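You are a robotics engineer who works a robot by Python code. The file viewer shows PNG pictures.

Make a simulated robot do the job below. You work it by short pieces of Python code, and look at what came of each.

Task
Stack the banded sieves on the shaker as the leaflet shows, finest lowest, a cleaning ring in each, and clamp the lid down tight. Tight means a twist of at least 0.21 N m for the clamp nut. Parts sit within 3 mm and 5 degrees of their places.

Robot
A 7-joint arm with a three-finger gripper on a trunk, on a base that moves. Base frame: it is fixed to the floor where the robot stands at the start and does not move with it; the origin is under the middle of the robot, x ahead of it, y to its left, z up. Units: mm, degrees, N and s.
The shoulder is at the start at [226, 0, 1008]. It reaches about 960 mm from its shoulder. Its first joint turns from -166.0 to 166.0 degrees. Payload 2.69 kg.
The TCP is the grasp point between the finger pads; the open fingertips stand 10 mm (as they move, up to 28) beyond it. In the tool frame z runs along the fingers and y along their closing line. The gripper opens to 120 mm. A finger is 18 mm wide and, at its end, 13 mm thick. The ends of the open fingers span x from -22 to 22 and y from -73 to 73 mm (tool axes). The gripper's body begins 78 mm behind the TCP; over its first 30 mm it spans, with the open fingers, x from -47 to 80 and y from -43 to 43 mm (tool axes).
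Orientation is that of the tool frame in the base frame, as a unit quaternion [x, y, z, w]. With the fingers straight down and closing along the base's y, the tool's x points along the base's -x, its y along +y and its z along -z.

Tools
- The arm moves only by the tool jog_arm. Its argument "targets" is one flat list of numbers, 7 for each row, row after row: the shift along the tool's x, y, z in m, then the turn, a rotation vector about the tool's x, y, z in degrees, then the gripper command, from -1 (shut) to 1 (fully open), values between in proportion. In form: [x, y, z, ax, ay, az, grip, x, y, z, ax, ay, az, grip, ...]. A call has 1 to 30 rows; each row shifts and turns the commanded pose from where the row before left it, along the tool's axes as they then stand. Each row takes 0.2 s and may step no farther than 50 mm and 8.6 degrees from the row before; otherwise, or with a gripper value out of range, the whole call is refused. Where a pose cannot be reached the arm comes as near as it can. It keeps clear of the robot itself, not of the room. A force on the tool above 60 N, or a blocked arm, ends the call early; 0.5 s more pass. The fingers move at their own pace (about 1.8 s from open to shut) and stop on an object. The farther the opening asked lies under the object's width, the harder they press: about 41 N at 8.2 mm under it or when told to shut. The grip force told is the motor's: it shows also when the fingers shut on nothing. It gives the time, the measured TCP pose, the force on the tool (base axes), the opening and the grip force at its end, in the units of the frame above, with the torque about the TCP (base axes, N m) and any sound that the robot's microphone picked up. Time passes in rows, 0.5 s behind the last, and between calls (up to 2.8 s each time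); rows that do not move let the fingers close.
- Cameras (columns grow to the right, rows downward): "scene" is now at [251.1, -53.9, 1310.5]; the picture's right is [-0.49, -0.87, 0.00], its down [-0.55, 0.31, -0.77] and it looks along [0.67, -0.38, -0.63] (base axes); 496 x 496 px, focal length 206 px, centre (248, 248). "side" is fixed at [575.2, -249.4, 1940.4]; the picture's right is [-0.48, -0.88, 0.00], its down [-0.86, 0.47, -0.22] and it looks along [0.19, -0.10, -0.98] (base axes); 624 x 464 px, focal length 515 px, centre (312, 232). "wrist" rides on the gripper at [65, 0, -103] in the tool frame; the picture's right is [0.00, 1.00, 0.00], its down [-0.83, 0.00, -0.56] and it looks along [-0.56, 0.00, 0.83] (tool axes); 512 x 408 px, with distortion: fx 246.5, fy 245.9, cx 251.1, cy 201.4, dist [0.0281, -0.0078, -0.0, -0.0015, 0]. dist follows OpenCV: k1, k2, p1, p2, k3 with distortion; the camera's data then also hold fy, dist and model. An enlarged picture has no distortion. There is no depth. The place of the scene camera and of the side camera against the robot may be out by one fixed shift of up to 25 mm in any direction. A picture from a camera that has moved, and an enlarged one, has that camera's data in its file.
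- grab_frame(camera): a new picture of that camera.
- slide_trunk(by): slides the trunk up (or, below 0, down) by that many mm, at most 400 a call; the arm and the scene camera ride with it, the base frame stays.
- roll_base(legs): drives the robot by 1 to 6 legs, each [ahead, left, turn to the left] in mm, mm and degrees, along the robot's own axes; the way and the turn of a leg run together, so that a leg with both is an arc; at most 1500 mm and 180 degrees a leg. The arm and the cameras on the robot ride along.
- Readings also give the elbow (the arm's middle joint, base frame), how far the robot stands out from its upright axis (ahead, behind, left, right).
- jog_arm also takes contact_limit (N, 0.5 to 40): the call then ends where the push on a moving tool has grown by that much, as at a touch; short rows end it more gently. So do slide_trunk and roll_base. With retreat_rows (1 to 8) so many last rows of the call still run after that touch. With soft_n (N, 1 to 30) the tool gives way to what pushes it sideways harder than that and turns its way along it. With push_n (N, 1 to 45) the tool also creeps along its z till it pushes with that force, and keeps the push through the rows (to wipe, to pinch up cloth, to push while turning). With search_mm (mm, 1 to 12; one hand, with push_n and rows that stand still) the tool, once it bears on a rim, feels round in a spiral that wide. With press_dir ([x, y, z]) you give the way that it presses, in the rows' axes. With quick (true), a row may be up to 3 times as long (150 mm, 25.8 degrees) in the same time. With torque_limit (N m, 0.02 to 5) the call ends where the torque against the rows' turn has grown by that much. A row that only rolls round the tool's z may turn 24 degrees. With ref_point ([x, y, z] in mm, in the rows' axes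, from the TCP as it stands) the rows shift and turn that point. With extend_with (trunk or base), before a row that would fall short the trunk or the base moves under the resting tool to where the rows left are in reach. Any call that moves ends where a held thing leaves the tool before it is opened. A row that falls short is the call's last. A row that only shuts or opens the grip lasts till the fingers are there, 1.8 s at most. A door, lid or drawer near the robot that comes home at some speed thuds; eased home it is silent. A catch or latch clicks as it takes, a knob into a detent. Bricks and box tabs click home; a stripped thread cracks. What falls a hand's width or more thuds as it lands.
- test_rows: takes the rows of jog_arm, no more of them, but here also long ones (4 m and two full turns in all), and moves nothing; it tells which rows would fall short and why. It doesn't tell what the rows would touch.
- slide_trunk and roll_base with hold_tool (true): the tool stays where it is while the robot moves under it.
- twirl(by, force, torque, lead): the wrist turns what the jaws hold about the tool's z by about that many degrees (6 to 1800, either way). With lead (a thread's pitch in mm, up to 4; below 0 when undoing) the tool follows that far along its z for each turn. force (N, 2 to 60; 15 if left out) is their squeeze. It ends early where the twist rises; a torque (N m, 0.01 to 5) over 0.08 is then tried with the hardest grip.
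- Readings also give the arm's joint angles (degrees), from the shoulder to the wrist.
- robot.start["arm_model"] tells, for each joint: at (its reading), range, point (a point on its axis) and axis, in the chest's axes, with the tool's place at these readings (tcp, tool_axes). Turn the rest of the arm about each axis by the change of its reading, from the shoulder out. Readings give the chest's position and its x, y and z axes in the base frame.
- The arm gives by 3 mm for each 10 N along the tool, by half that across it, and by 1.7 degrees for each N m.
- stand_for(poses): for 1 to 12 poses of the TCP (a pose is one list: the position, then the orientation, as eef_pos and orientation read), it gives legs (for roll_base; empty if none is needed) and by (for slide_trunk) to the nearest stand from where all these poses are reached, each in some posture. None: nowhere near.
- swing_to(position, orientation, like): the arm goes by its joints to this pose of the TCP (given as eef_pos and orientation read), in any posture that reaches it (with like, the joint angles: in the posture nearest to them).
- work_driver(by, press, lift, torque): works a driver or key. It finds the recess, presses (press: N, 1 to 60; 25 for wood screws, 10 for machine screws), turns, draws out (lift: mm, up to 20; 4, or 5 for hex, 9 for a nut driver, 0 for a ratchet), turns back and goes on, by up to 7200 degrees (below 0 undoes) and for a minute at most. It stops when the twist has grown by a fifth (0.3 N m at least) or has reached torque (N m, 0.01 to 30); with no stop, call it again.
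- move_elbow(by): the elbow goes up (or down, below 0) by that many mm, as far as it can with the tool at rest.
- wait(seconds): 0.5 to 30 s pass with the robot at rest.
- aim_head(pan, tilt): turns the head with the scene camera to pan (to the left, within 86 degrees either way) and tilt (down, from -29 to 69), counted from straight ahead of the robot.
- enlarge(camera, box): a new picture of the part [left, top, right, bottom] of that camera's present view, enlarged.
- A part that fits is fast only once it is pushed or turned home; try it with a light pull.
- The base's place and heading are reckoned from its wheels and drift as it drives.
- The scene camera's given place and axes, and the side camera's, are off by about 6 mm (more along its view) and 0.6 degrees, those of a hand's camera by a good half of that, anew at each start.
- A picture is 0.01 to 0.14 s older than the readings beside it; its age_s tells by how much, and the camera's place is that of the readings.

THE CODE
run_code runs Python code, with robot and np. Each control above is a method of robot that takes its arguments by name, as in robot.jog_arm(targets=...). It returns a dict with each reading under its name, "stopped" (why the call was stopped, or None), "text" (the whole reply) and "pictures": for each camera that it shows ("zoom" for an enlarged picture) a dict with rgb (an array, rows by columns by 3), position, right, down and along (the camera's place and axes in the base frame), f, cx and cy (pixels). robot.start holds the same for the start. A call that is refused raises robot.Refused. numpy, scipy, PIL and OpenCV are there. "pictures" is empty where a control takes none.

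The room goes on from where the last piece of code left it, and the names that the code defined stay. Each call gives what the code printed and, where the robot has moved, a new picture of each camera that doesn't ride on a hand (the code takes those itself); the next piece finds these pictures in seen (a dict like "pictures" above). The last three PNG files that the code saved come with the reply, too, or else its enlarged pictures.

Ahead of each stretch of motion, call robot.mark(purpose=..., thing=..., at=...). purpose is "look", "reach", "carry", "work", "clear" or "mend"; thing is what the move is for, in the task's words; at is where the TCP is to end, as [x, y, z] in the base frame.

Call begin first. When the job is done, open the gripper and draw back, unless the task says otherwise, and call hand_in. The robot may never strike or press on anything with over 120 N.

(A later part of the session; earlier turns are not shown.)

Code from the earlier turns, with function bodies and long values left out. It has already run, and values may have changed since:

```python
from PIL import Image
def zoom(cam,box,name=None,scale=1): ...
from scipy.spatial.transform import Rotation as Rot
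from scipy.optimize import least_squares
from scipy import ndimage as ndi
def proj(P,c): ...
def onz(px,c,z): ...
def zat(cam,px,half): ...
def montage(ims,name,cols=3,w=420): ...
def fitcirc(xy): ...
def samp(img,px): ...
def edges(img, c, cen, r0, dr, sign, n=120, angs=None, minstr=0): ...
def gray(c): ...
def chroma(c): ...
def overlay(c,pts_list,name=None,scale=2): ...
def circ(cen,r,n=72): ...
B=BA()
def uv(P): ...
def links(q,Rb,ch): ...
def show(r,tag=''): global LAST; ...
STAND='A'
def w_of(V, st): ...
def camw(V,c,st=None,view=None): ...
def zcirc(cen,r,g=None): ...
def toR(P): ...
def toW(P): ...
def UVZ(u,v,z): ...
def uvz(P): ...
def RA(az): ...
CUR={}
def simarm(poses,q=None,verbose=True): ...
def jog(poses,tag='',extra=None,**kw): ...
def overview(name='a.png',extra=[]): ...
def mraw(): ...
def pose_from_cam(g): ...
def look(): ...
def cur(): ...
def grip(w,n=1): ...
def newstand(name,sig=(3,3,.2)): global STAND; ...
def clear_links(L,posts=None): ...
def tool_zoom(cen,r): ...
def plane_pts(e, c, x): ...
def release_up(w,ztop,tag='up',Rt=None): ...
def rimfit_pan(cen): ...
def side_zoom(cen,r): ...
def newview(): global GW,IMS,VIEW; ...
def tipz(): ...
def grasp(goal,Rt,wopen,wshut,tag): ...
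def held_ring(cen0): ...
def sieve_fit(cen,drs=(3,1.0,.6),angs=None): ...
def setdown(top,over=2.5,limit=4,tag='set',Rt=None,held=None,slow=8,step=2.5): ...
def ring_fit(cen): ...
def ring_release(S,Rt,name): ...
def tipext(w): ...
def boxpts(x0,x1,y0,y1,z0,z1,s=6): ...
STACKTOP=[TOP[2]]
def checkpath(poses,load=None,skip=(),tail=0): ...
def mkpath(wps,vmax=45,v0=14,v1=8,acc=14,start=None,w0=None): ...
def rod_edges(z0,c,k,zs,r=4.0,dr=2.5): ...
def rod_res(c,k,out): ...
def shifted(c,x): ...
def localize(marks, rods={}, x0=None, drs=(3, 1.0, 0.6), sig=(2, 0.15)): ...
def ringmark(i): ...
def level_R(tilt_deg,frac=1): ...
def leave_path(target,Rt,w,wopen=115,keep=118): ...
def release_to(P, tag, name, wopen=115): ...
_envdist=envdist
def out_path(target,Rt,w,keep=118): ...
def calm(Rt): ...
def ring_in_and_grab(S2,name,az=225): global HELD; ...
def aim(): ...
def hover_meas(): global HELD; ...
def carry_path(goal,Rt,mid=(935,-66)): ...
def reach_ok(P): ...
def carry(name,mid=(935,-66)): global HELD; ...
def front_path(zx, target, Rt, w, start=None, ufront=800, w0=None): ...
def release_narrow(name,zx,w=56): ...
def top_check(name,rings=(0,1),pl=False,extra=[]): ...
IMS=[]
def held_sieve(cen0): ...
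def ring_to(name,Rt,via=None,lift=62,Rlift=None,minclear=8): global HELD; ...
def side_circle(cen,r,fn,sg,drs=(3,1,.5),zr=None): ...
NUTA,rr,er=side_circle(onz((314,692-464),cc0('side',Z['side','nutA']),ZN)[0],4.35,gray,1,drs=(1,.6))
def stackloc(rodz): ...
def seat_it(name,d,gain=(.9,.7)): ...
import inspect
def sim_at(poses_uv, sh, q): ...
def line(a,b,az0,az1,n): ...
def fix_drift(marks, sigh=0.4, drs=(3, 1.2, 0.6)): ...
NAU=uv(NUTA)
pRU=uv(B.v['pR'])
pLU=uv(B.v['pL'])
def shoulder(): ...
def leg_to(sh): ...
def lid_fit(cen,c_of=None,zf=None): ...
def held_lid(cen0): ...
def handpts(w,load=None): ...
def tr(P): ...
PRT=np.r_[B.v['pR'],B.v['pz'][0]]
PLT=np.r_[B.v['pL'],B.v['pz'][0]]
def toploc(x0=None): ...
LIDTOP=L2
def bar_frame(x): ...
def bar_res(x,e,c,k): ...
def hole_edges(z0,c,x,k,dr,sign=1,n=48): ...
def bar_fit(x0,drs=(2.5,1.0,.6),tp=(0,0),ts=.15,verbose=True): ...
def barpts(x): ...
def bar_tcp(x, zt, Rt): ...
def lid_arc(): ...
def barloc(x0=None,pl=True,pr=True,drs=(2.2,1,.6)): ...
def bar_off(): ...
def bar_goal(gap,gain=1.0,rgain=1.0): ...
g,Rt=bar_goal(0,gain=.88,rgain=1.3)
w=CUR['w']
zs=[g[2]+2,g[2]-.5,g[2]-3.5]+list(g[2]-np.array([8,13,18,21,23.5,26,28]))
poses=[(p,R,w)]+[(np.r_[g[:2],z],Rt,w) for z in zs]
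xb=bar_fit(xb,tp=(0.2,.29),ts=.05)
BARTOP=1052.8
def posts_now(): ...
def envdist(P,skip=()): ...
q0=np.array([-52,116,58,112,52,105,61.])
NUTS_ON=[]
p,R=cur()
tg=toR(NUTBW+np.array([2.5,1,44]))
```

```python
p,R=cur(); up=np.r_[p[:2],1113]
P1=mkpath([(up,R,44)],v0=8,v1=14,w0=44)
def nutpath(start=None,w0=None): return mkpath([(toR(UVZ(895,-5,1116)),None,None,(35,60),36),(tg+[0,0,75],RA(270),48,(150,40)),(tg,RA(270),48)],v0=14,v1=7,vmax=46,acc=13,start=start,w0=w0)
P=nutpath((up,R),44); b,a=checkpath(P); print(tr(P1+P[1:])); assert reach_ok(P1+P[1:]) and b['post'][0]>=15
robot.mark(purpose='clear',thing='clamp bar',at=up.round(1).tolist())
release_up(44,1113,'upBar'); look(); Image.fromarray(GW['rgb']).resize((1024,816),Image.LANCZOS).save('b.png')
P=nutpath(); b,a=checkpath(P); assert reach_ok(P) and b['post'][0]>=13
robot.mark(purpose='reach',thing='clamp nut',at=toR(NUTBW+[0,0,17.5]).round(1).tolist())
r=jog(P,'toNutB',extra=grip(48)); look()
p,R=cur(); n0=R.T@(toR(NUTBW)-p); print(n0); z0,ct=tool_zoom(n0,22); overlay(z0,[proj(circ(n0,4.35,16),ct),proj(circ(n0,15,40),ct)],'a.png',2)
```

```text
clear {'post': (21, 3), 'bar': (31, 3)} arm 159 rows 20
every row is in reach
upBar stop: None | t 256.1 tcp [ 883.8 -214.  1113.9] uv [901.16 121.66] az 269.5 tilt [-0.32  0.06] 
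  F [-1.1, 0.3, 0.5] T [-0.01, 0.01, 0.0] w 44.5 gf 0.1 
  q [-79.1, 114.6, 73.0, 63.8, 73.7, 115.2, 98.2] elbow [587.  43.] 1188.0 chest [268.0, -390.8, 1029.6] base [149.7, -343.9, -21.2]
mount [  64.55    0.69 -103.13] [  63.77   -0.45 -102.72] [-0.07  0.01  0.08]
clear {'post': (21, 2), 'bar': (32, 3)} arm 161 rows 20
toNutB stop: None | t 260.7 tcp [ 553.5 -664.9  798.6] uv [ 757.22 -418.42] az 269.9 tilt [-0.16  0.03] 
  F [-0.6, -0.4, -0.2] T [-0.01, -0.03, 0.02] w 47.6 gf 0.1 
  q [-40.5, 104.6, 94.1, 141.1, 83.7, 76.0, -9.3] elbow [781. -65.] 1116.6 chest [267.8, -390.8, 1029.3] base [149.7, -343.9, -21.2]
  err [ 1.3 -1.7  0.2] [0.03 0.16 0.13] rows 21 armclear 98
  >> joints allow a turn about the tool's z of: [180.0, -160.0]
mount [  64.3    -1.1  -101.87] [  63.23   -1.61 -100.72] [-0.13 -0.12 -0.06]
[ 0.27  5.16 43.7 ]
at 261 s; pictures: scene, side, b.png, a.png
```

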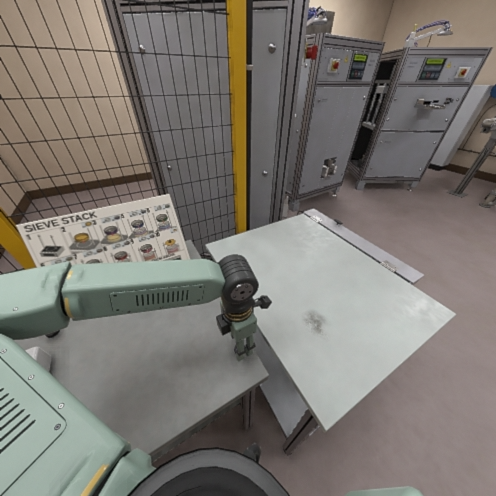

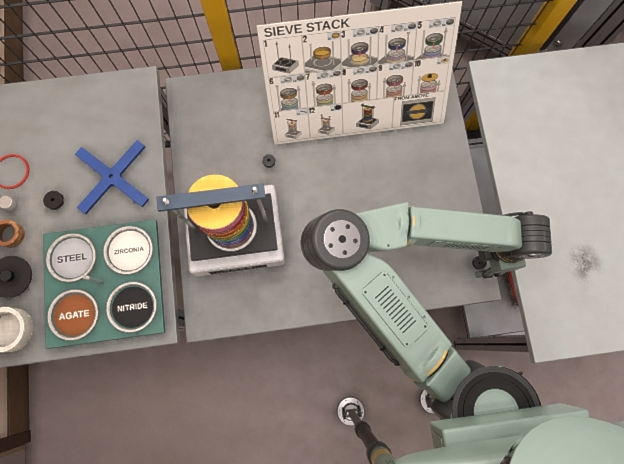

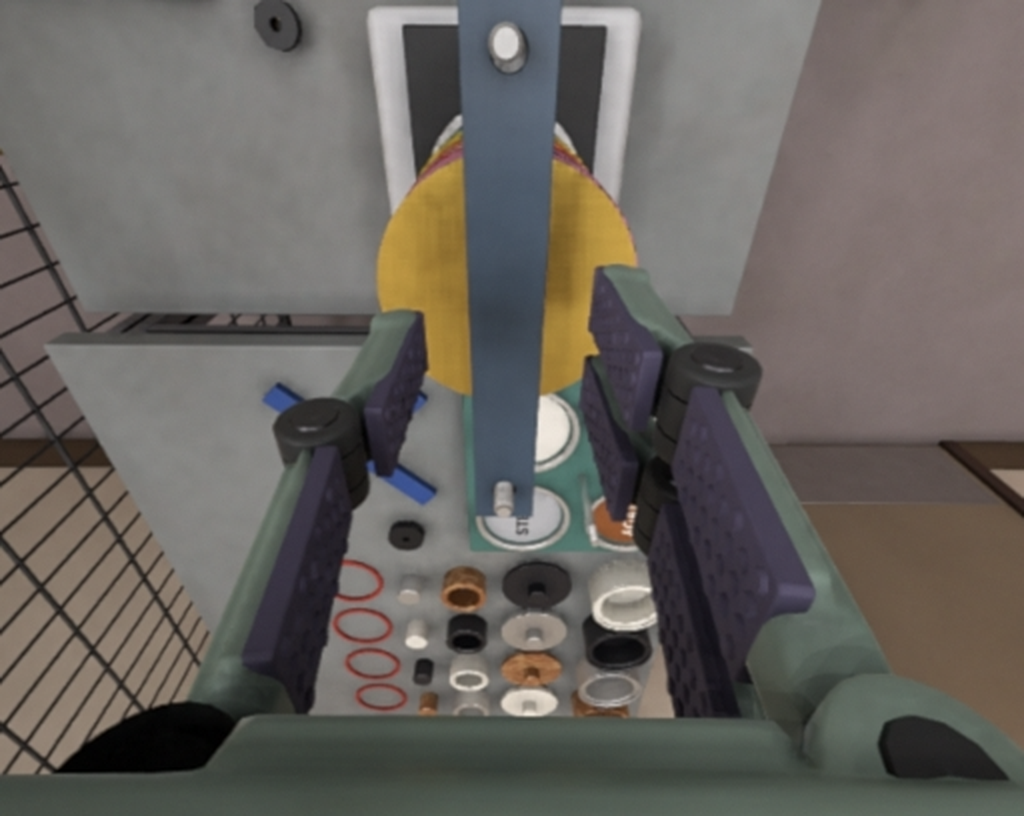

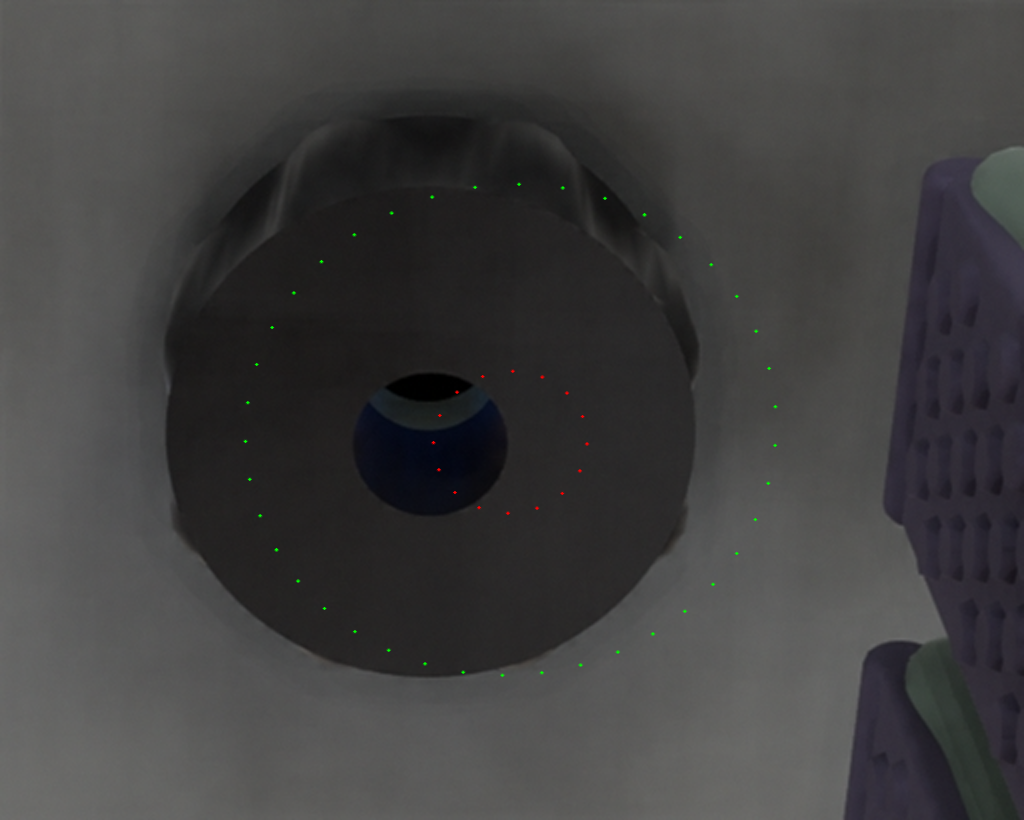

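```python
def cedges(z0,c,cen,r0,dr,angs):
    img=z0['rgb'].astype(float); rs=np.arange(r0-dr,r0+dr,.03); out=[]; st=[]
    for a in angs:
        px=proj(np.c_[cen[0]+rs*np.cos(a),cen[1]+rs*np.sin(a),np.full(len(rs),cen[2])],c)
        if px.min()<2 or px[:,0].max()>img.shape[1]-2 or px[:,1].max()>img.shape[0]-2: continue
        g=np.sqrt(sum(ndi.gaussian_filter1d(samp(img[...,j],px),4,order=1)**2 for j in range(3))); j=np.argmax(g)
        if 2<j<len(rs)-3: out.append(px[j]); st.append(g[j])
    return np.array(out),np.array(st)
def nut_fit(cen0,drs=(1.5,.7,.4),half=80):
    z0,ct=tool_zoom(cen0,19); cen=np.array(cen0,float); ah=np.linspace(0,2*np.pi,48,endpoint=False); ao=np.pi+np.radians(np.linspace(-half,half,70))
    for dr in drs:
        e1,_=cedges(z0,ct,cen,4.35,dr,ah); e2,_=cedges(z0,ct,cen,15,dr,ao)
        s=least_squares(lambda y:np.r_[plane_pts(e1,ct,np.r_[y[:3],0,0])-y[3],plane_pts(e2,ct,np.r_[y[:3],0,0])-15],np.r_[cen,4.35],loss='cauchy',f_scale=.08); cen=s.x[:3]
    print('nut top in tool',s.x.round(2),'err',np.median(np.abs(s.fun)).round(3)); IMS.append(overlay(z0,[e1,e2],scale=1)); return cen
n1=nut_fit([.2,.6,43.7]); montage(IMS,'a.png',1,900); print(toW(p+R@n1)-NUTBW)
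```

```text
nut top in tool [ 0.21  0.62 43.44  4.37] err 0.014
[ 4.26 -1.59  0.26]
at 261 s; pictures: a.png
```

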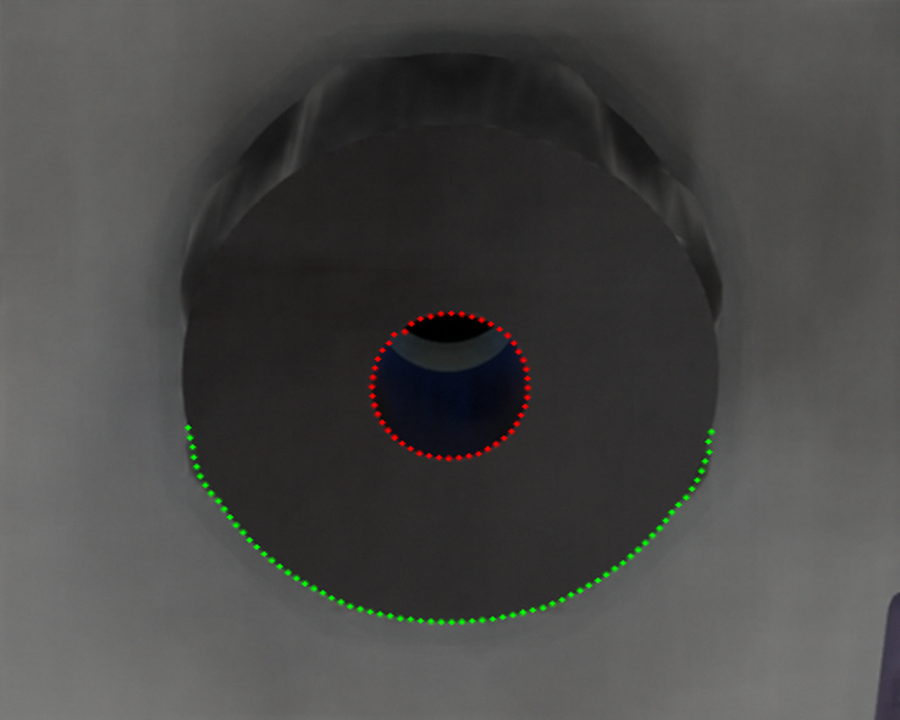

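```python
p,R=cur(); Rt=calm(RA(270)); g=p+R@n1-Rt@np.array([0,0,17.3])
r=grasp(g,Rt,46,25,'grabNutB'); assert 27<r['width']<33
HELD=nut_fit([0,0,17.3],half=45); montage(IMS+[GW['rgb']],'a.png',2,600)
```

```text
grabNutB stop: None | t 262.8 tcp [ 552.6 -663.1  772.3] uv [ 755.72 -417.07] az 269.8 tilt [-0.09 -0.06] 
  F [0.1, 0.6, 0.7] T [0.01, 0.01, -0.02] w 30.8 gf 23.3 
  q [-39.4, 102.9, 99.0, 141.2, 88.7, 74.2, -10.6] elbow [785. -70.] 1104.9 chest [267.8, -390.9, 1029.3] base [149.7, -343.9, -21.2]
  err [-1.4  2.7  0.3] [-0.06  0.06  0.01] rows 6 armclear 94
  >> mean force: [-0.09, 0.16, -0.11]
  >> joints allow a turn about the tool's z of: [180.0, -160.0]
mount [  64.32   -1.3  -103.4 ] [  62.33   -0.93 -103.01] [-0.06 -0.21  0.08]
cam-tcp err [-0.36  1.63  1.25]
nut top in tool [ 0.55  0.14 16.56  4.38] err 0.01
at 263 s; pictures: scene, side, a.png
```

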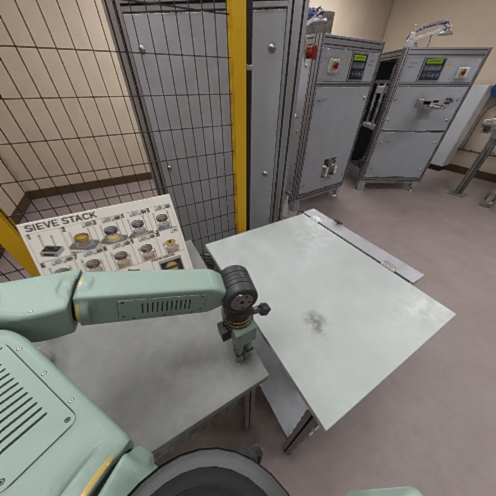

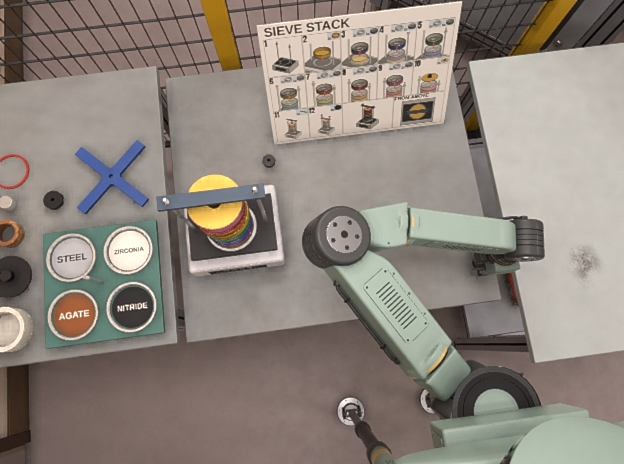

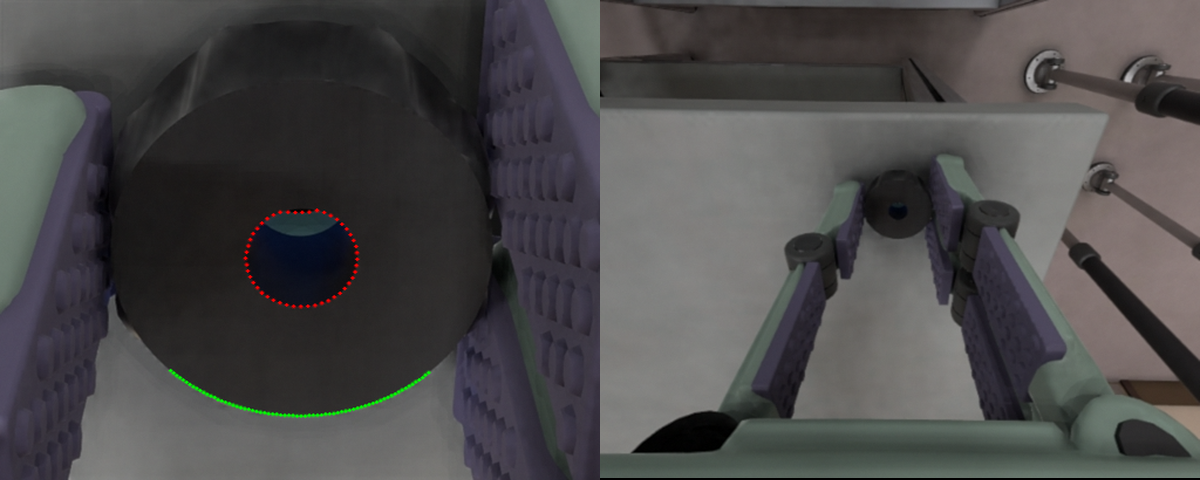

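```python
p,R=cur(); d,leg=leg_to((581,312)); print(shoulder(),d,leg)
hovU=pLU+[0,28]; tgt=np.r_[hovU-d,1124]
P=mkpath([(p+[0,0,70],None,None,60),(toR(UVZ(*tgt)),RA(270),None)],v0=10,v1=12,acc=12)
b,a=checkpath(P); ok=reach_ok(P); o=simarm(P,verbose=False); q=o[-1][0]; print(ok,tgt,o[-1]); sh0=shoulder()
sw=min(round(clear_links(links(q,np.eye(3),np.r_[sh0-[100,0]+d*t,1029]))) for t in np.linspace(0,1,40)); print('sweep',sw)
assert ok and sw>60 and a>40
robot.mark(purpose='carry',thing='clamp nut',at=toR(PLT+[0,0,33.6]).round(1).tolist())
r=jog(P,'liftNutB'); assert r['stopped'] is None and 29<r['width']<33 and r['eef_pos'][2]>1119
r=show(robot.roll_base(legs=[[float(leg[0]),float(leg[1]),0]]),'rollL2'); print(r['text'][-420:])
newstand('L2',sig=(8,8,.5)); look(); overview('a.png',extra=[circ(LIDTOP,51.5,60),circ(PLT,3,8),circ(PRT,3,8)])
```

```text
[ 501.5  -269.53] [ 79.5  581.53] [ 83.3  580.99]
clear {} arm 94 rows 12
True [ 830.04 -343.73 1124.  ] (array([-54.64, 118.59,  53.75, 109.84,  48.49, 109.02,  18.15]), array([ 701.19,  -35.8 , 1219.88]), np.float64(190.5867752499255))
sweep 150
liftNutB stop: None | t 265.7 tcp [ 637.8 -619.8 1124. ] uv [ 819.38 -345.78] az 269.8 tilt [-0.09 -0.06] 
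  F [-0.3, -0.4, -0.2] T [-0.01, -0.01, -0.01] w 30.8 gf 23.8 
  q [-52.7, 116.7, 52.8, 110.1, 49.5, 110.6, 15.9] elbow [701. -36.] 1211.9 chest [267.8, -390.9, 1029.8] base [149.7, -343.9, -21.2]
  err [-1.3 -2.6  0. ] [-0.06  0.09  0.07] rows 12 armclear 178
  >> joints allow a turn about the tool's z of: [160.0, -190.0]
rollL2 stop: None | t 270.7 tcp [ 922.3 -121.5 1123.8] uv [903.43 221.83] az 269.8 tilt [-0.09 -0.06] 
  F [-0.9, 0.7, 0.4] T [0.0, 0.02, -0.01] w 30.8 gf 23.8 
  q [-52.8, 116.7, 52.7, 110.0, 49.5, 110.6, 15.9] elbow [790. 530.] 1209.7 chest [553.7, 106.8, 1029.0] base [432.8, 150.7, -21.5]
0, 0.02, -0.01]
width: 30.8
grip_force: 23.8
joint angles: [-52.8, 116.7, 52.7, 110.0, 49.5, 110.6, 15.9]
elbow: [928.7, 206.9, 1209.7]
trunk travel left (down, up): [-606.0, 7.0]
robot x, y, heading: [432.8, 150.7, -21.5]
stands out: [598.0, 306.0, 306.0, 306.0]
chest position: [553.7, 106.8, 1029.0]
chest axes: [[0.9306, -0.3659, 0.0], [0.3659, 0.9306, 0.0002], [-0.0001, -0.0002, 1.0]]
head pan, tilt: [-29.6, 39.4]
mount [  64.2     0.03 -101.79] [  64.19    0.31 -101.78] [-0.07 -0.17 -0.02]
at 271 s; pictures: scene, side, a.png
```

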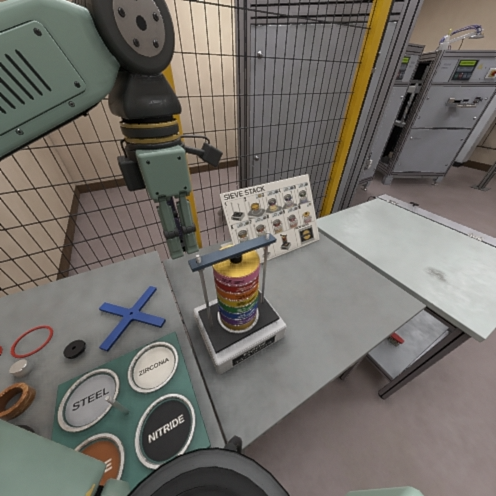

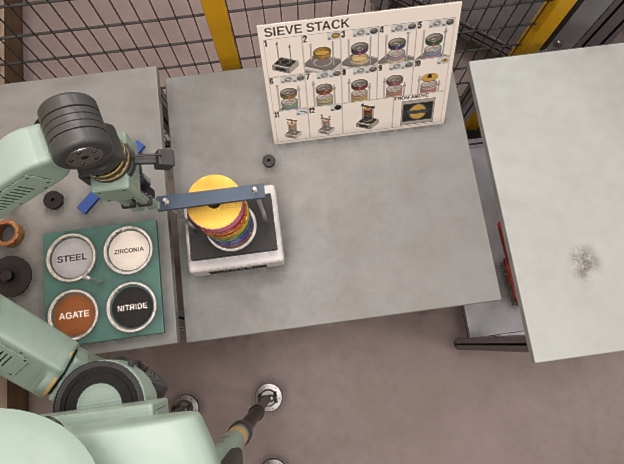

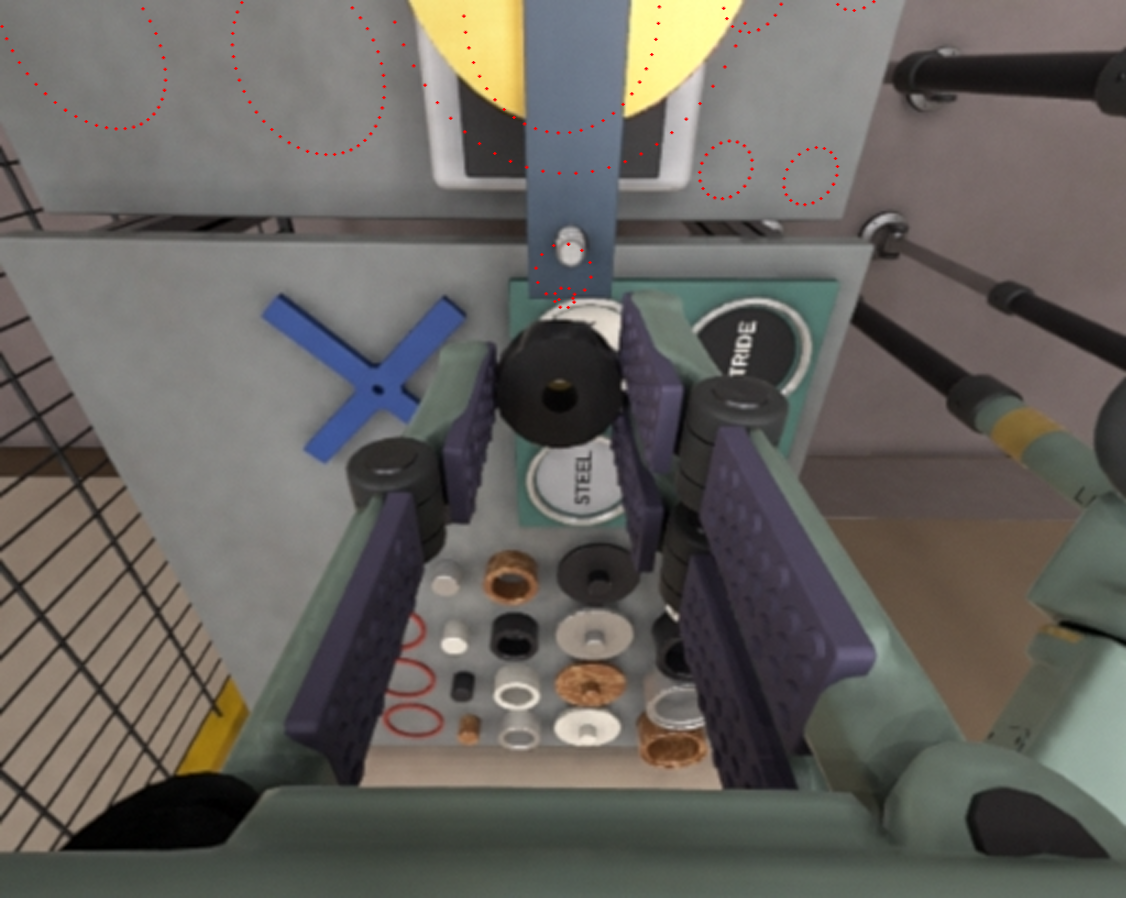

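```python
HD0=[B.v['driftL2'][2]]; d0=B.v['driftL2'].copy()
def f_(dd):
    V=dict(B.v); V['driftL2']=np.r_[dd,d0[2]]; return proj(PLT,camw(V,GW))[0]-np.array([571,251])/2.2
B.v['driftL2']=np.r_[least_squares(f_,d0[:2]).x,d0[2]]; print(d0,B.v['driftL2'])
def lid_arc2():
    a=np.linspace(0,2*np.pi,240,endpoint=False); Pw=LIDTOP+np.c_[np.cos(a),np.sin(a),0*a]*51.5; c=camw(B.v,GW); cam=c['position']
    t=(1048-cam[2])/(Pw[:,2]-cam[2]); X=uv(cam+(Pw-cam)*t[:,None]); ok=np.abs(X[:,0]-909.4)>16.5
    px=proj(Pw,c); ok&=(px[:,1]>3)&(px[:,1]<400)&(px[:,0]>3)&(px[:,0]<508); return a[ok]
fix_drift([('lid',LIDTOP,51.5,chroma,-1,lid_arc2()),('pLtop',PLT,3.02,gray,-1,None)],sigh=.3,drs=(1.5,1,.6)); IMS.clear()
x=localize([('lid',LIDTOP,51.5,chroma,-1,lid_arc2()),('pLtop',PLT,3.02,gray,-1,None)],sig=(1.2,.12),drs=(1.2,.8,.5))
HELD=nut_fit(HELD,half=45); p,R=cur(); print('tcp',uvz(toW(p)),'shoulder',shoulder(),'stud in tool',R.T@(toR(PLT)-p))
z0=zcirc(PLT+[0,0,-8],20); c=shifted(camw(B.v,z0),x); bt=np.r_[PLT[:2],BARTOP]
IMS.append(overlay(z0,[proj(circ(PLT,3.02,20),c),proj(circ(bt,5,24),c),proj(np.array([UVZ(pLU[0]+s_*13,pLU[1]+t_,BARTOP) for s_ in (-1,1) for t_ in np.arange(-20,18,2.5)]),c)],scale=1))
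montage(IMS,'a.png',2,600)
```

```text
[ 5.68 -5.53  0.27] [11.78  6.09  0.27]
drift [11.78  6.09  0.27] -> [12.24  6.59  0.16] {'lid': (56, 0.24), 'pLtop': (60, 0.21)}
view error [-0.09 -1.87  0.69  0.55 -0.03  0.14] {'lid': (56, -0.04), 'pLtop': (60, -0.05)}
nut top in tool [ 0.59  0.15 16.51  4.39] err 0.019
tcp [ 912.93  232.63 1124.43] shoulder [586.07 311.56] stud in tool [23.2   3.25 56.99]
at 271 s; pictures: a.png
```

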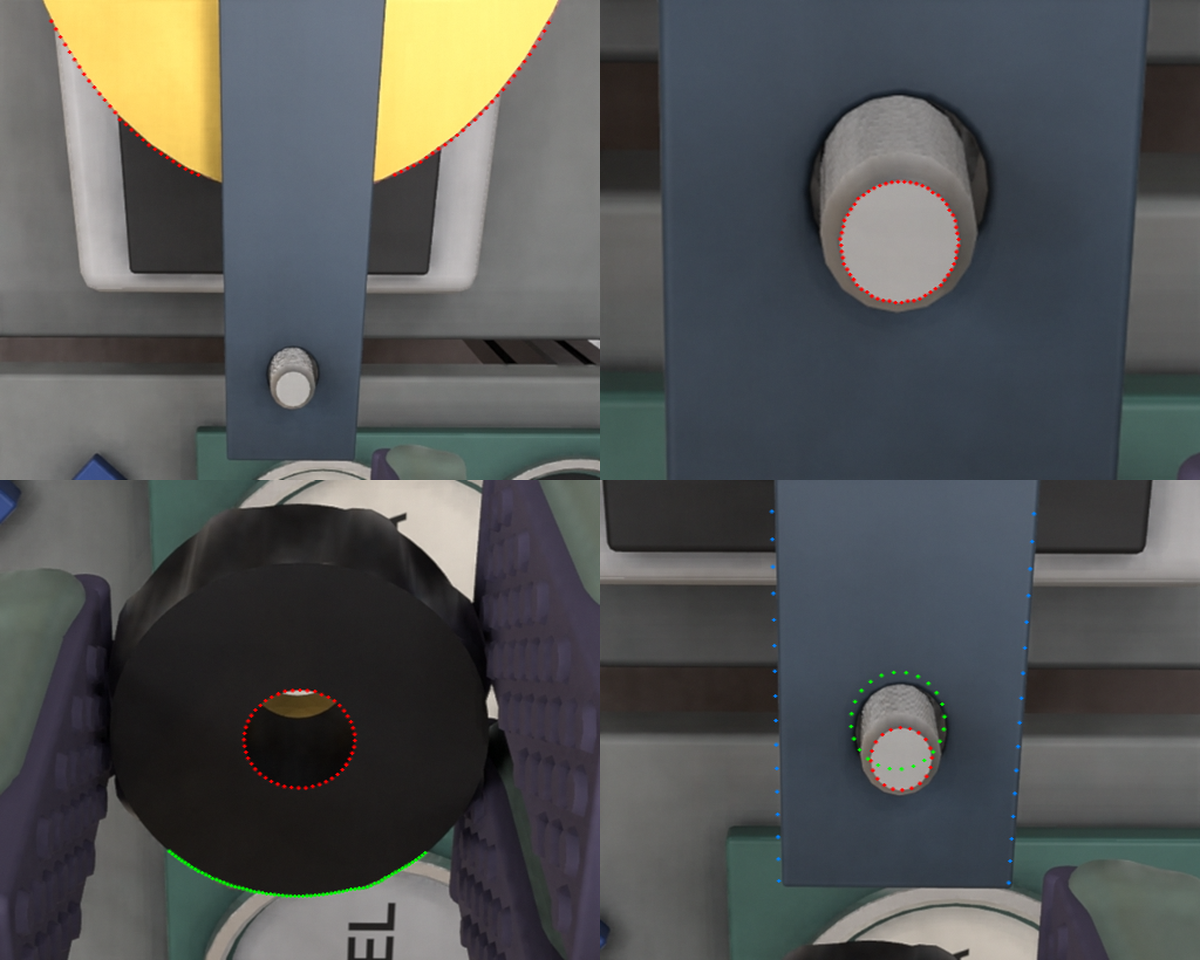

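```python
def line_edges(z0,c,u0,vs,z,dr=1.5):
    img=z0['rgb'].astype(float); ts=np.arange(-dr,dr,.03); out=[]
    for v_ in vs:
        px=proj(np.array([UVZ(u0(v_)+t_,v_,z) for t_ in ts]),c)
        if px.min()<2 or px[:,0].max()>img.shape[1]-2 or px[:,1].max()>img.shape[0]-2: continue
        g=np.sqrt(sum(ndi.gaussian_filter1d(samp(img[...,j],px),4,order=1)**2 for j in range(3))); j=np.argmax(g)
        if 2<j<len(ts)-3 and g[j]>.25: out.append(px[j])
    return np.array(out)
def record_local(stud,vs):
    L={'vs':vs}; z0=zcirc(stud,7); c=camw(B.v,z0); cen=stud.copy()
    for dr in (1.5,.6):
        e,_=edges(gray(z0),c,cen,3.02,dr,-1,n=48); cc_,rr,er=fitcirc(onz(e,c,cen[2])[:,:2]); cen[:2]=cc_
    L['stud']=cen; print('stud',(cen-stud).round(2),round(rr,2))
    a=lid_arc2(); z0=zat('wrist',(256,80),130); c=camw(B.v,z0); cl=LIDTOP.copy(); rl=51.5
    for dr in (2,.8):
        e,_=cedges(z0,c,cl,rl,dr,a); Q=onz(e,c,cl[2])[:,:2]; s=least_squares(lambda y:np.r_[np.linalg.norm(Q-y[:2],axis=1)-y[2],(y[2]-51.5)*3],[*cl[:2],rl],loss='cauchy',f_scale=.1); cl[:2]=s.x[:2]; rl=s.x[2]
    L['lid']=(cl,rl); print('lid',uv(cl-LIDTOP).round(2),round(rl,2),np.median(np.abs(s.fun)).round(3)); pts=[e]; L['edges']=[]
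    for sg in (-1,1):
        e=line_edges(z0,c,lambda v_:909.4+sg*13,vs,BARTOP); Q=uv(onz(e,c,BARTOP)); s=least_squares(lambda y:Q[:,0]-y[0]-y[1]*(Q[:,1]-np.mean(vs)),[909.4+sg*13,0],loss='cauchy',f_scale=.08); L['edges'].append(s.x); pts.append(e); print('edge',s.x.round(3),len(e),np.median(np.abs(s.fun)).round(3))
    IMS.append(overlay(z0,pts,scale=1)); return L
def local_view(L,vs,x0=None):
    z0=zat('wrist',(256,80),130); c0=camw(B.v,z0); x=np.zeros(6) if x0 is None else np.array(x0,float); cl,rl=L['lid']; vm=np.mean(L['vs']); a=lid_arc2()
    for dr in (2.2,1,.6):
        c=shifted(c0,x); e,_=cedges(z0,c,cl,rl,dr,a); E=[line_edges(z0,c,lambda v_:y[0]+y[1]*(v_-vm),vs,BARTOP,dr) for y in L['edges']]
        def f(x):
            c=shifted(c0,x); r=[(np.linalg.norm(onz(e,c,cl[2])[:,:2]-cl[:2],axis=1)-rl)/(.1*np.sqrt(len(e)/6))]
            for y,e2 in zip(L['edges'],E): Q=uv(onz(e2,c,BARTOP)); r.append((Q[:,0]-y[0]-y[1]*(Q[:,1]-vm))/(.1*np.sqrt(len(e2)/3)))
            return np.concatenate(r+[x[:3]/[2,2,1.2],x[3:]/[.08,.08,.3]])
        s=least_squares(f,x,loss='cauchy',f_scale=.6); x=s.x
    print('local view error',x.round(2),len(e),[len(k) for k in E],np.median(np.abs(s.fun)).round(2)); IMS.append(overlay(z0,[e]+E,scale=1))
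    cg=camw(B.v,GW); p,R=pose_from_cam(GW); Rw,tw=w_of(B.v,STAND); dR=Rot.from_rotvec(np.radians(x[3:])).as_matrix(); cp=cg['position']
    CUR['pose']=(toR(cp+x[:3]+dR@(toW(p)-cp)),Rw.T@dR@Rw@R); CUR['for']=id(LAST); return x
IMS.clear(); CUR['pose']=pose_from_cam(GW)
LL=record_local(PLT,np.arange(155,200,1.5)); montage(IMS,'a.png',1,1000)
p,R=cur(); print('stud in tool',R.T@(toR(LL['stud'])-p),'tilt',np.degrees(R[:2,2]))
```

```text
stud [0.04 0.12 0.  ] 2.96
lid [-0.01  0.22] 50.92 0.048
edge [896.27   0.01] 29 0.062
edge [922.03  -0.  ] 29 0.037
stud in tool [23.46  3.21 55.92] tilt [-0.07 -0.14]
at 271 s; pictures: a.png
```

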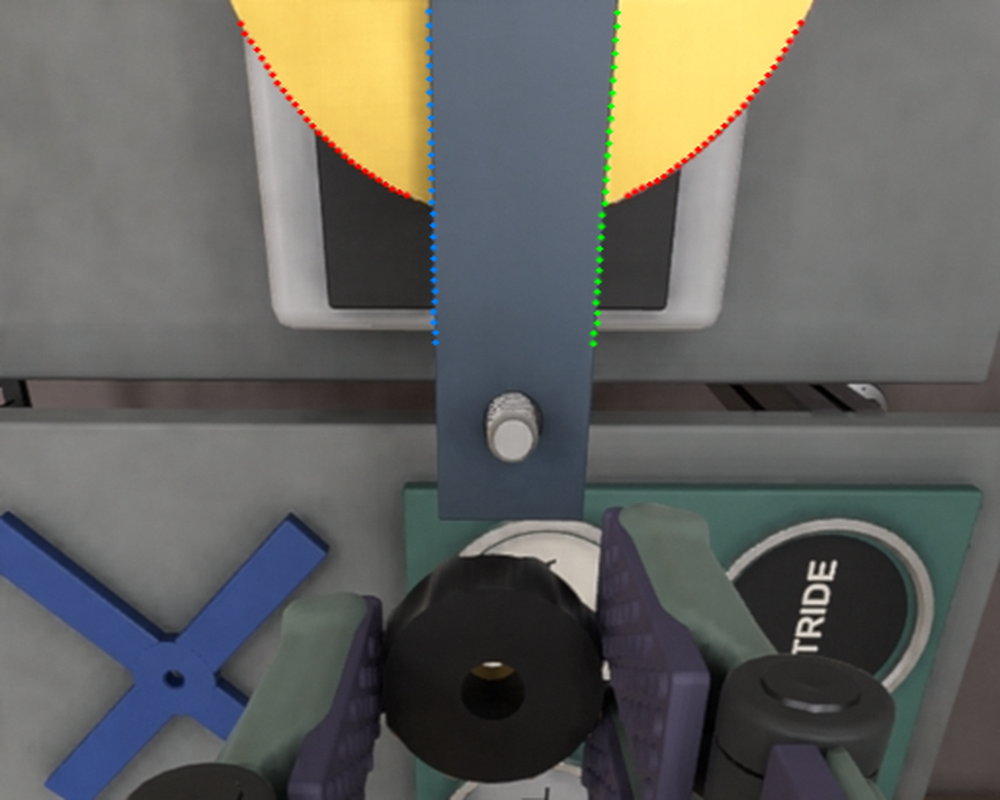

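```python
src=inspect.getsource(record_local).replace('def record_local(stud,vs):','def record_local(stud,vs,dz=0):').replace('c=camw(B.v,z0)','c=shifted(camw(B.v,z0),np.array([0,0,dz,0,0,0.]))'); exec(src)
IMS.clear(); LL=record_local(PLT,np.arange(155,200,1.5),dz=1.7)
x=local_view(LL,LL['vs'],[0,0,1.7,0,0,0]); p,R=cur(); print('stud in tool',R.T@(toR(LL['stud'])-p))
NUTH=17.0
def nut_goal(S,gap,Rt): return toR(S+[0,0,gap])-Rt@(HELD+[0,0,NUTH])
Rt=calm(RA(270)); g=nut_goal(LL['stud'],4,Rt)
P=mkpath([(g+[0,0,7],Rt,None,(14,6)),(g,Rt,None)],vmax=11,v0=7,v1=4,acc=5); assert reach_ok(P)
r=jog(P,'nutOver',extra=grip(CUR['w'])); look(); HELD=nut_fit(HELD,half=45)
x=local_view(LL,np.arange(140,185,1.5),[0,0,1.2,0,0,0]); p,R=cur(); d=toW(p+R@(HELD+[0,0,NUTH]))-LL['stud']; print('nut bottom - stud top',uvz(d).round(2),'tilt',np.degrees(R[:2,2]))
z1=zoom('scene',[170,225,220,275]); z2,_=side_zoom(PLT,30); montage(IMS+[z1['rgb'],z2['rgb']],'a.png',2,560)
```

```text
stud [0.15 0.55 0.  ] 3.0
lid [-0.04 -0.27] 51.49 0.044
edge [896.09   0.01] 29 0.068
edge [922.11  -0.  ] 29 0.046
local view error [-0.    0.    1.77 -0.   -0.    0.01] 56 [29, 29] 0.1
stud in tool [23.01  3.26 57.68]
nutOver stop: None | t 271.9 tcp [ 910.2 -141.1 1104. ] uv [899.28 199.17] az 269.8 tilt [0. 0.] 
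  F [-0.4, -0.3, 0.5] T [0.01, 0.01, 0.02] w 30.8 gf 23.1 
  q [-50.4, 116.9, 55.1, 112.5, 50.0, 107.3, 13.1] elbow [801. 521.] 1211.3 chest [553.9, 107.1, 1029.0] base [432.9, 150.9, -21.5]
  err [-0.9  0.6 -0.8] [ 0.08 -0.04 -0.03] rows 6 armclear 178
  >> joints allow a turn about the tool's z of: [160.0, -190.0]
mount [  63.42   -0.27 -103.  ] [  63.57    0.2  -103.41] [-0.06 -0.25  0.02]
nut top in tool [ 0.52  0.16 16.59  4.38] err 0.018
local view error [-0.03 -0.83  0.6  -0.   -0.   -0.15] 88 [30, 30] 0.18
nut bottom - stud top [-0.27 -0.25  4.18] tilt [-0.02 -0.14]
at 272 s; pictures: scene, side, a.png
```

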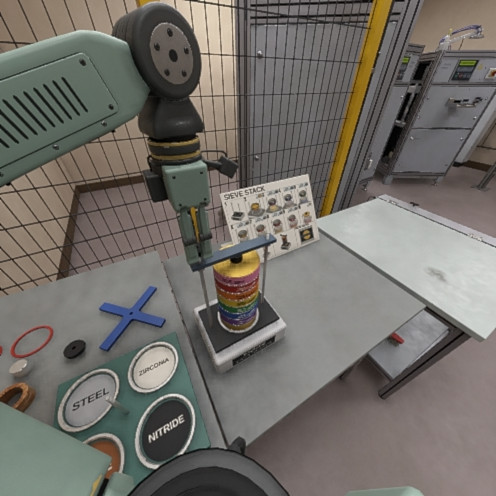

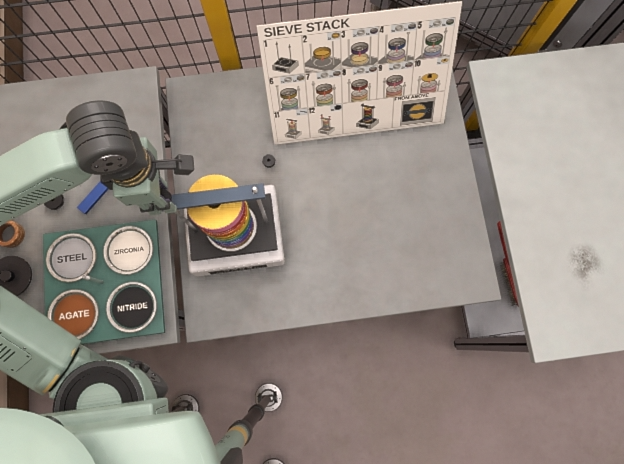

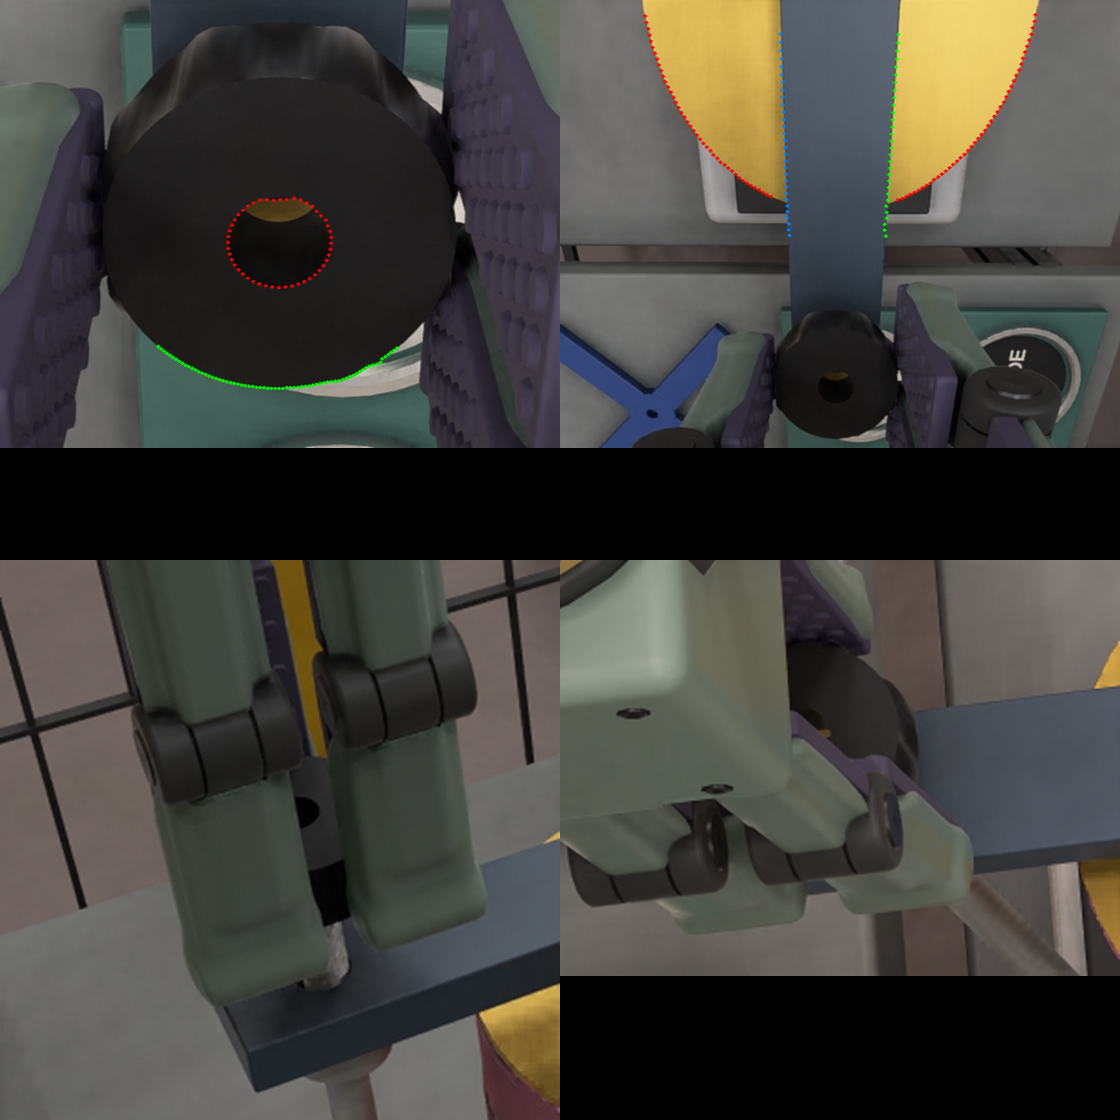

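```python
p,R=cur(); g=nut_goal(LL['stud'],0,R); w=CUR['w']
poses=[(p,R,w)]+[(g-[0,0,z],R,w) for z in (-2,0,1.5,3,5,7,9,11,13,15.5)]; assert reach_ok(poses)
r=jog(poses,'nutDown',contact_limit=4); look(); HELD=nut_fit(HELD,half=45)
x=local_view(LL,np.arange(140,185,1.5),x); p,R=cur(); d=toW(p+R@(HELD+[0,0,NUTH]))-LL['stud']; print('nut bottom - stud top',uvz(d).round(2),'tilt',np.degrees(R[:2,2]))
z1=zoom('scene',[170,230,220,280]); z2,_=side_zoom(PLT,30); montage(IMS+[z1['rgb'],z2['rgb']],'a.png',2,560); print(r['text'])
```

```text
nutDown stop: stopped in row 8: the force on the tool changed by as much as was asked; the commanded pose now lies on the row's line, as far along as the tool got | t 274.1 tcp [ 910.3 -142.3 1091.7] uv [899.81 198.09] az 269.8 tilt [-0.25 -0.03] 
  F [0.5, -0.5, 0.5] T [-0.01, 0.17, -0.01] w 30.8 gf 22.8 
  q [-50.5, 116.0, 56.0, 113.9, 50.8, 106.2, 12.8] elbow [801. 525.] 1204.0 chest [553.9, 107.1, 1029.0] base [432.9, 150.9, -21.5]
  err [-0.8 -0.5  6.3] [0.1  0.24 0.1 ] rows 10 armclear 176
  >> joints allow a turn about the tool's z of: [160.0, -190.0]
  >> stopped in row 8: the force on the tool changed by as much as was asked; the commanded pose now lies on the row's line, as far along as the tool got
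mount [  62.32   -2.68 -103.58] [  62.92   -2.22 -103.19] [-0.08 -0.26 -0.05]
nut top in tool [ 0.51  0.1  16.72  4.4 ] err 0.034
local view error [-2.62 -0.34  0.3  -0.   -0.01 -0.07] 88 [30, 30] 0.17
nut bottom - stud top [ 0.06 -0.81 -8.01] tilt [-0.24 -0.19]
time: 274.1
eef_pos: [910.3, -142.3, 1091.7]
orientation: [-0.563, 0.827, 0.001, -0.002]
wrist_force: [0.5, -0.5, 0.5]
ft_torque: [-0.01, 0.17, -0.01]
width: 30.8
grip_force: 22.8
joint angles: [-50.5, 116.0, 56.0, 113.9, 50.8, 106.2, 12.8]
elbow: [936.5, 198.0, 1204.0]
joints allow a turn about the tool's z of: [160.0, -190.0]
trunk travel left (down, up): [-606.0, 7.0]
robot x, y, heading: [432.9, 150.9, -21.5]
stands out: [594.0, 306.0, 306.0, 306.0]
chest position: [553.9, 107.1, 1029.0]
chest axes: [[0.9307, -0.3658, 0.0], [0.3658, 0.9307, 0.0], [0.0, 0.0, 1.0]]
head pan, tilt: [-29.6, 39.4]
stopped in row 8: the force on the tool changed by as much as was asked; the commanded pose now lies on the row's line, as far along as the tool got
at 274 s; pictures: scene, side, a.png
```

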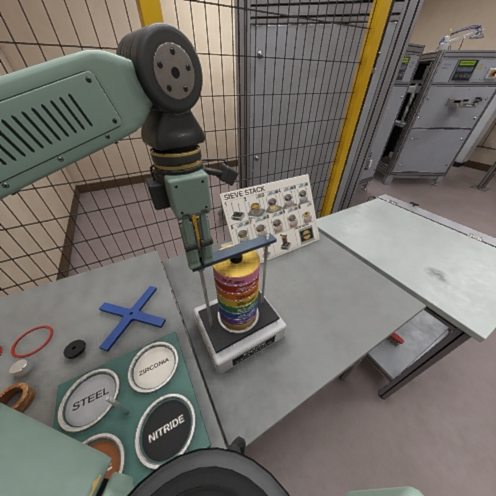

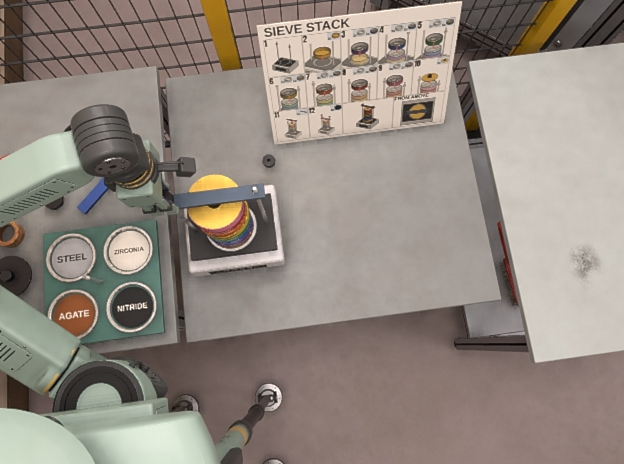

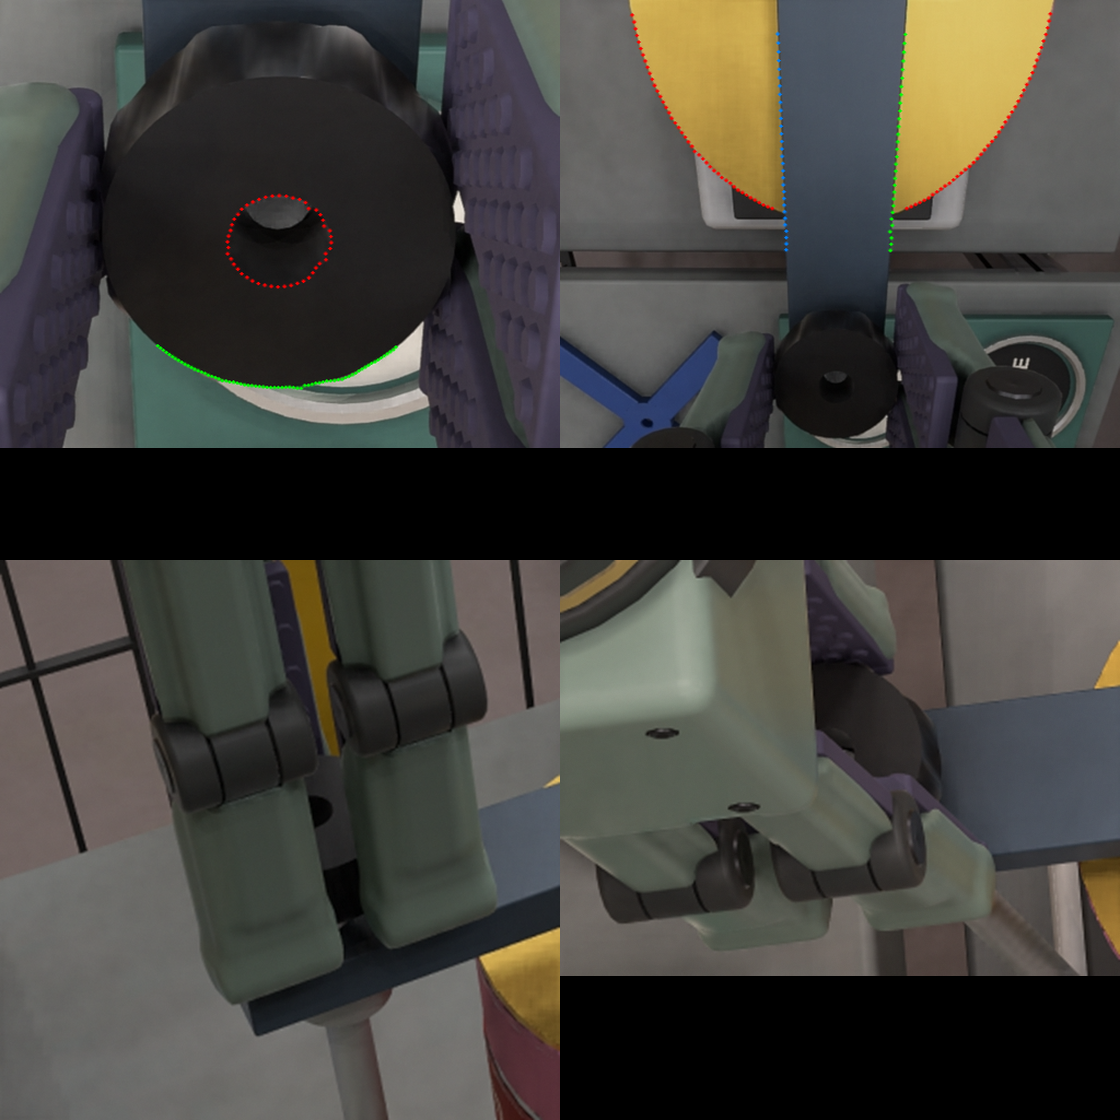

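```python
NZ0=toW(p+R@HELD); print(NZ0)
robot.mark(purpose='work',thing='clamp nut',at=(p-[0,0,6.5]).round(1).tolist())
r=show(robot.twirl(by=360,force=15,torque=0.3,lead=1.25),'twirl1'); print(r['text']); CUR['w']=r['width']
look(); Image.fromarray(GW['rgb']).resize((1024,816),Image.LANCZOS).save('b.png')
n1=nut_fit(HELD,half=45); z1=zoom('scene',[170,230,220,280]); z2,_=side_zoom(PLT,30); montage(IMS+[z1['rgb'],z2['rgb']],'a.png',3,420)
```

```text
[ 923.6  -135.1  1076.29]
twirl1 stop: None | t 313.6 tcp [ 910.3 -142.3 1090.3] uv [899.81 198.09] az 269.7 tilt [-0.54 -0.23] 
  F [0.2, 0.3, -1.1] T [0.01, 0.03, -0.03] w 45.8 gf 0.1 
  q [-43.4, 106.7, 51.4, 113.9, 55.5, 115.0, 5.6] elbow [842. 512.] 1156.0 chest [553.8, 106.0, 1029.7] base [432.9, 150.9, -21.5]
time: 313.6
eef_pos: [910.3, -142.3, 1090.3]
orientation: [-0.562, 0.827, 0.001, -0.005]
wrist_force: [0.2, 0.3, -1.1]
mean force: [-0.02, -0.41, -0.08]
ft_torque: [0.01, 0.03, -0.03]
width: 45.8
grip_force: 0.1
joint angles: [-43.4, 106.7, 51.4, 113.9, 55.5, 115.0, 5.6]
elbow: [970.6, 171.0, 1156.0]
trunk travel left (down, up): [-605.0, 8.0]
robot x, y, heading: [432.9, 150.9, -21.5]
stands out: [594.0, 306.0, 306.0, 306.0]
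chest position: [553.8, 106.0, 1029.7]
chest axes: [[0.9307, -0.3659, 0.0], [0.3659, 0.9307, 0.0], [0.0, 0.0, 1.0]]
head pan, tilt: [-29.6, 39.4]
fingers rolled: 360.0
strokes: 4
mount [  63.5    -0.99 -102.06] [  62.7     0.31 -100.79] [-0.08 -0.25 -0.05]
nut top in tool [ 0.05  0.14 15.2   4.38] err 0.021
at 314 s; pictures: scene, side, b.png, a.png
```

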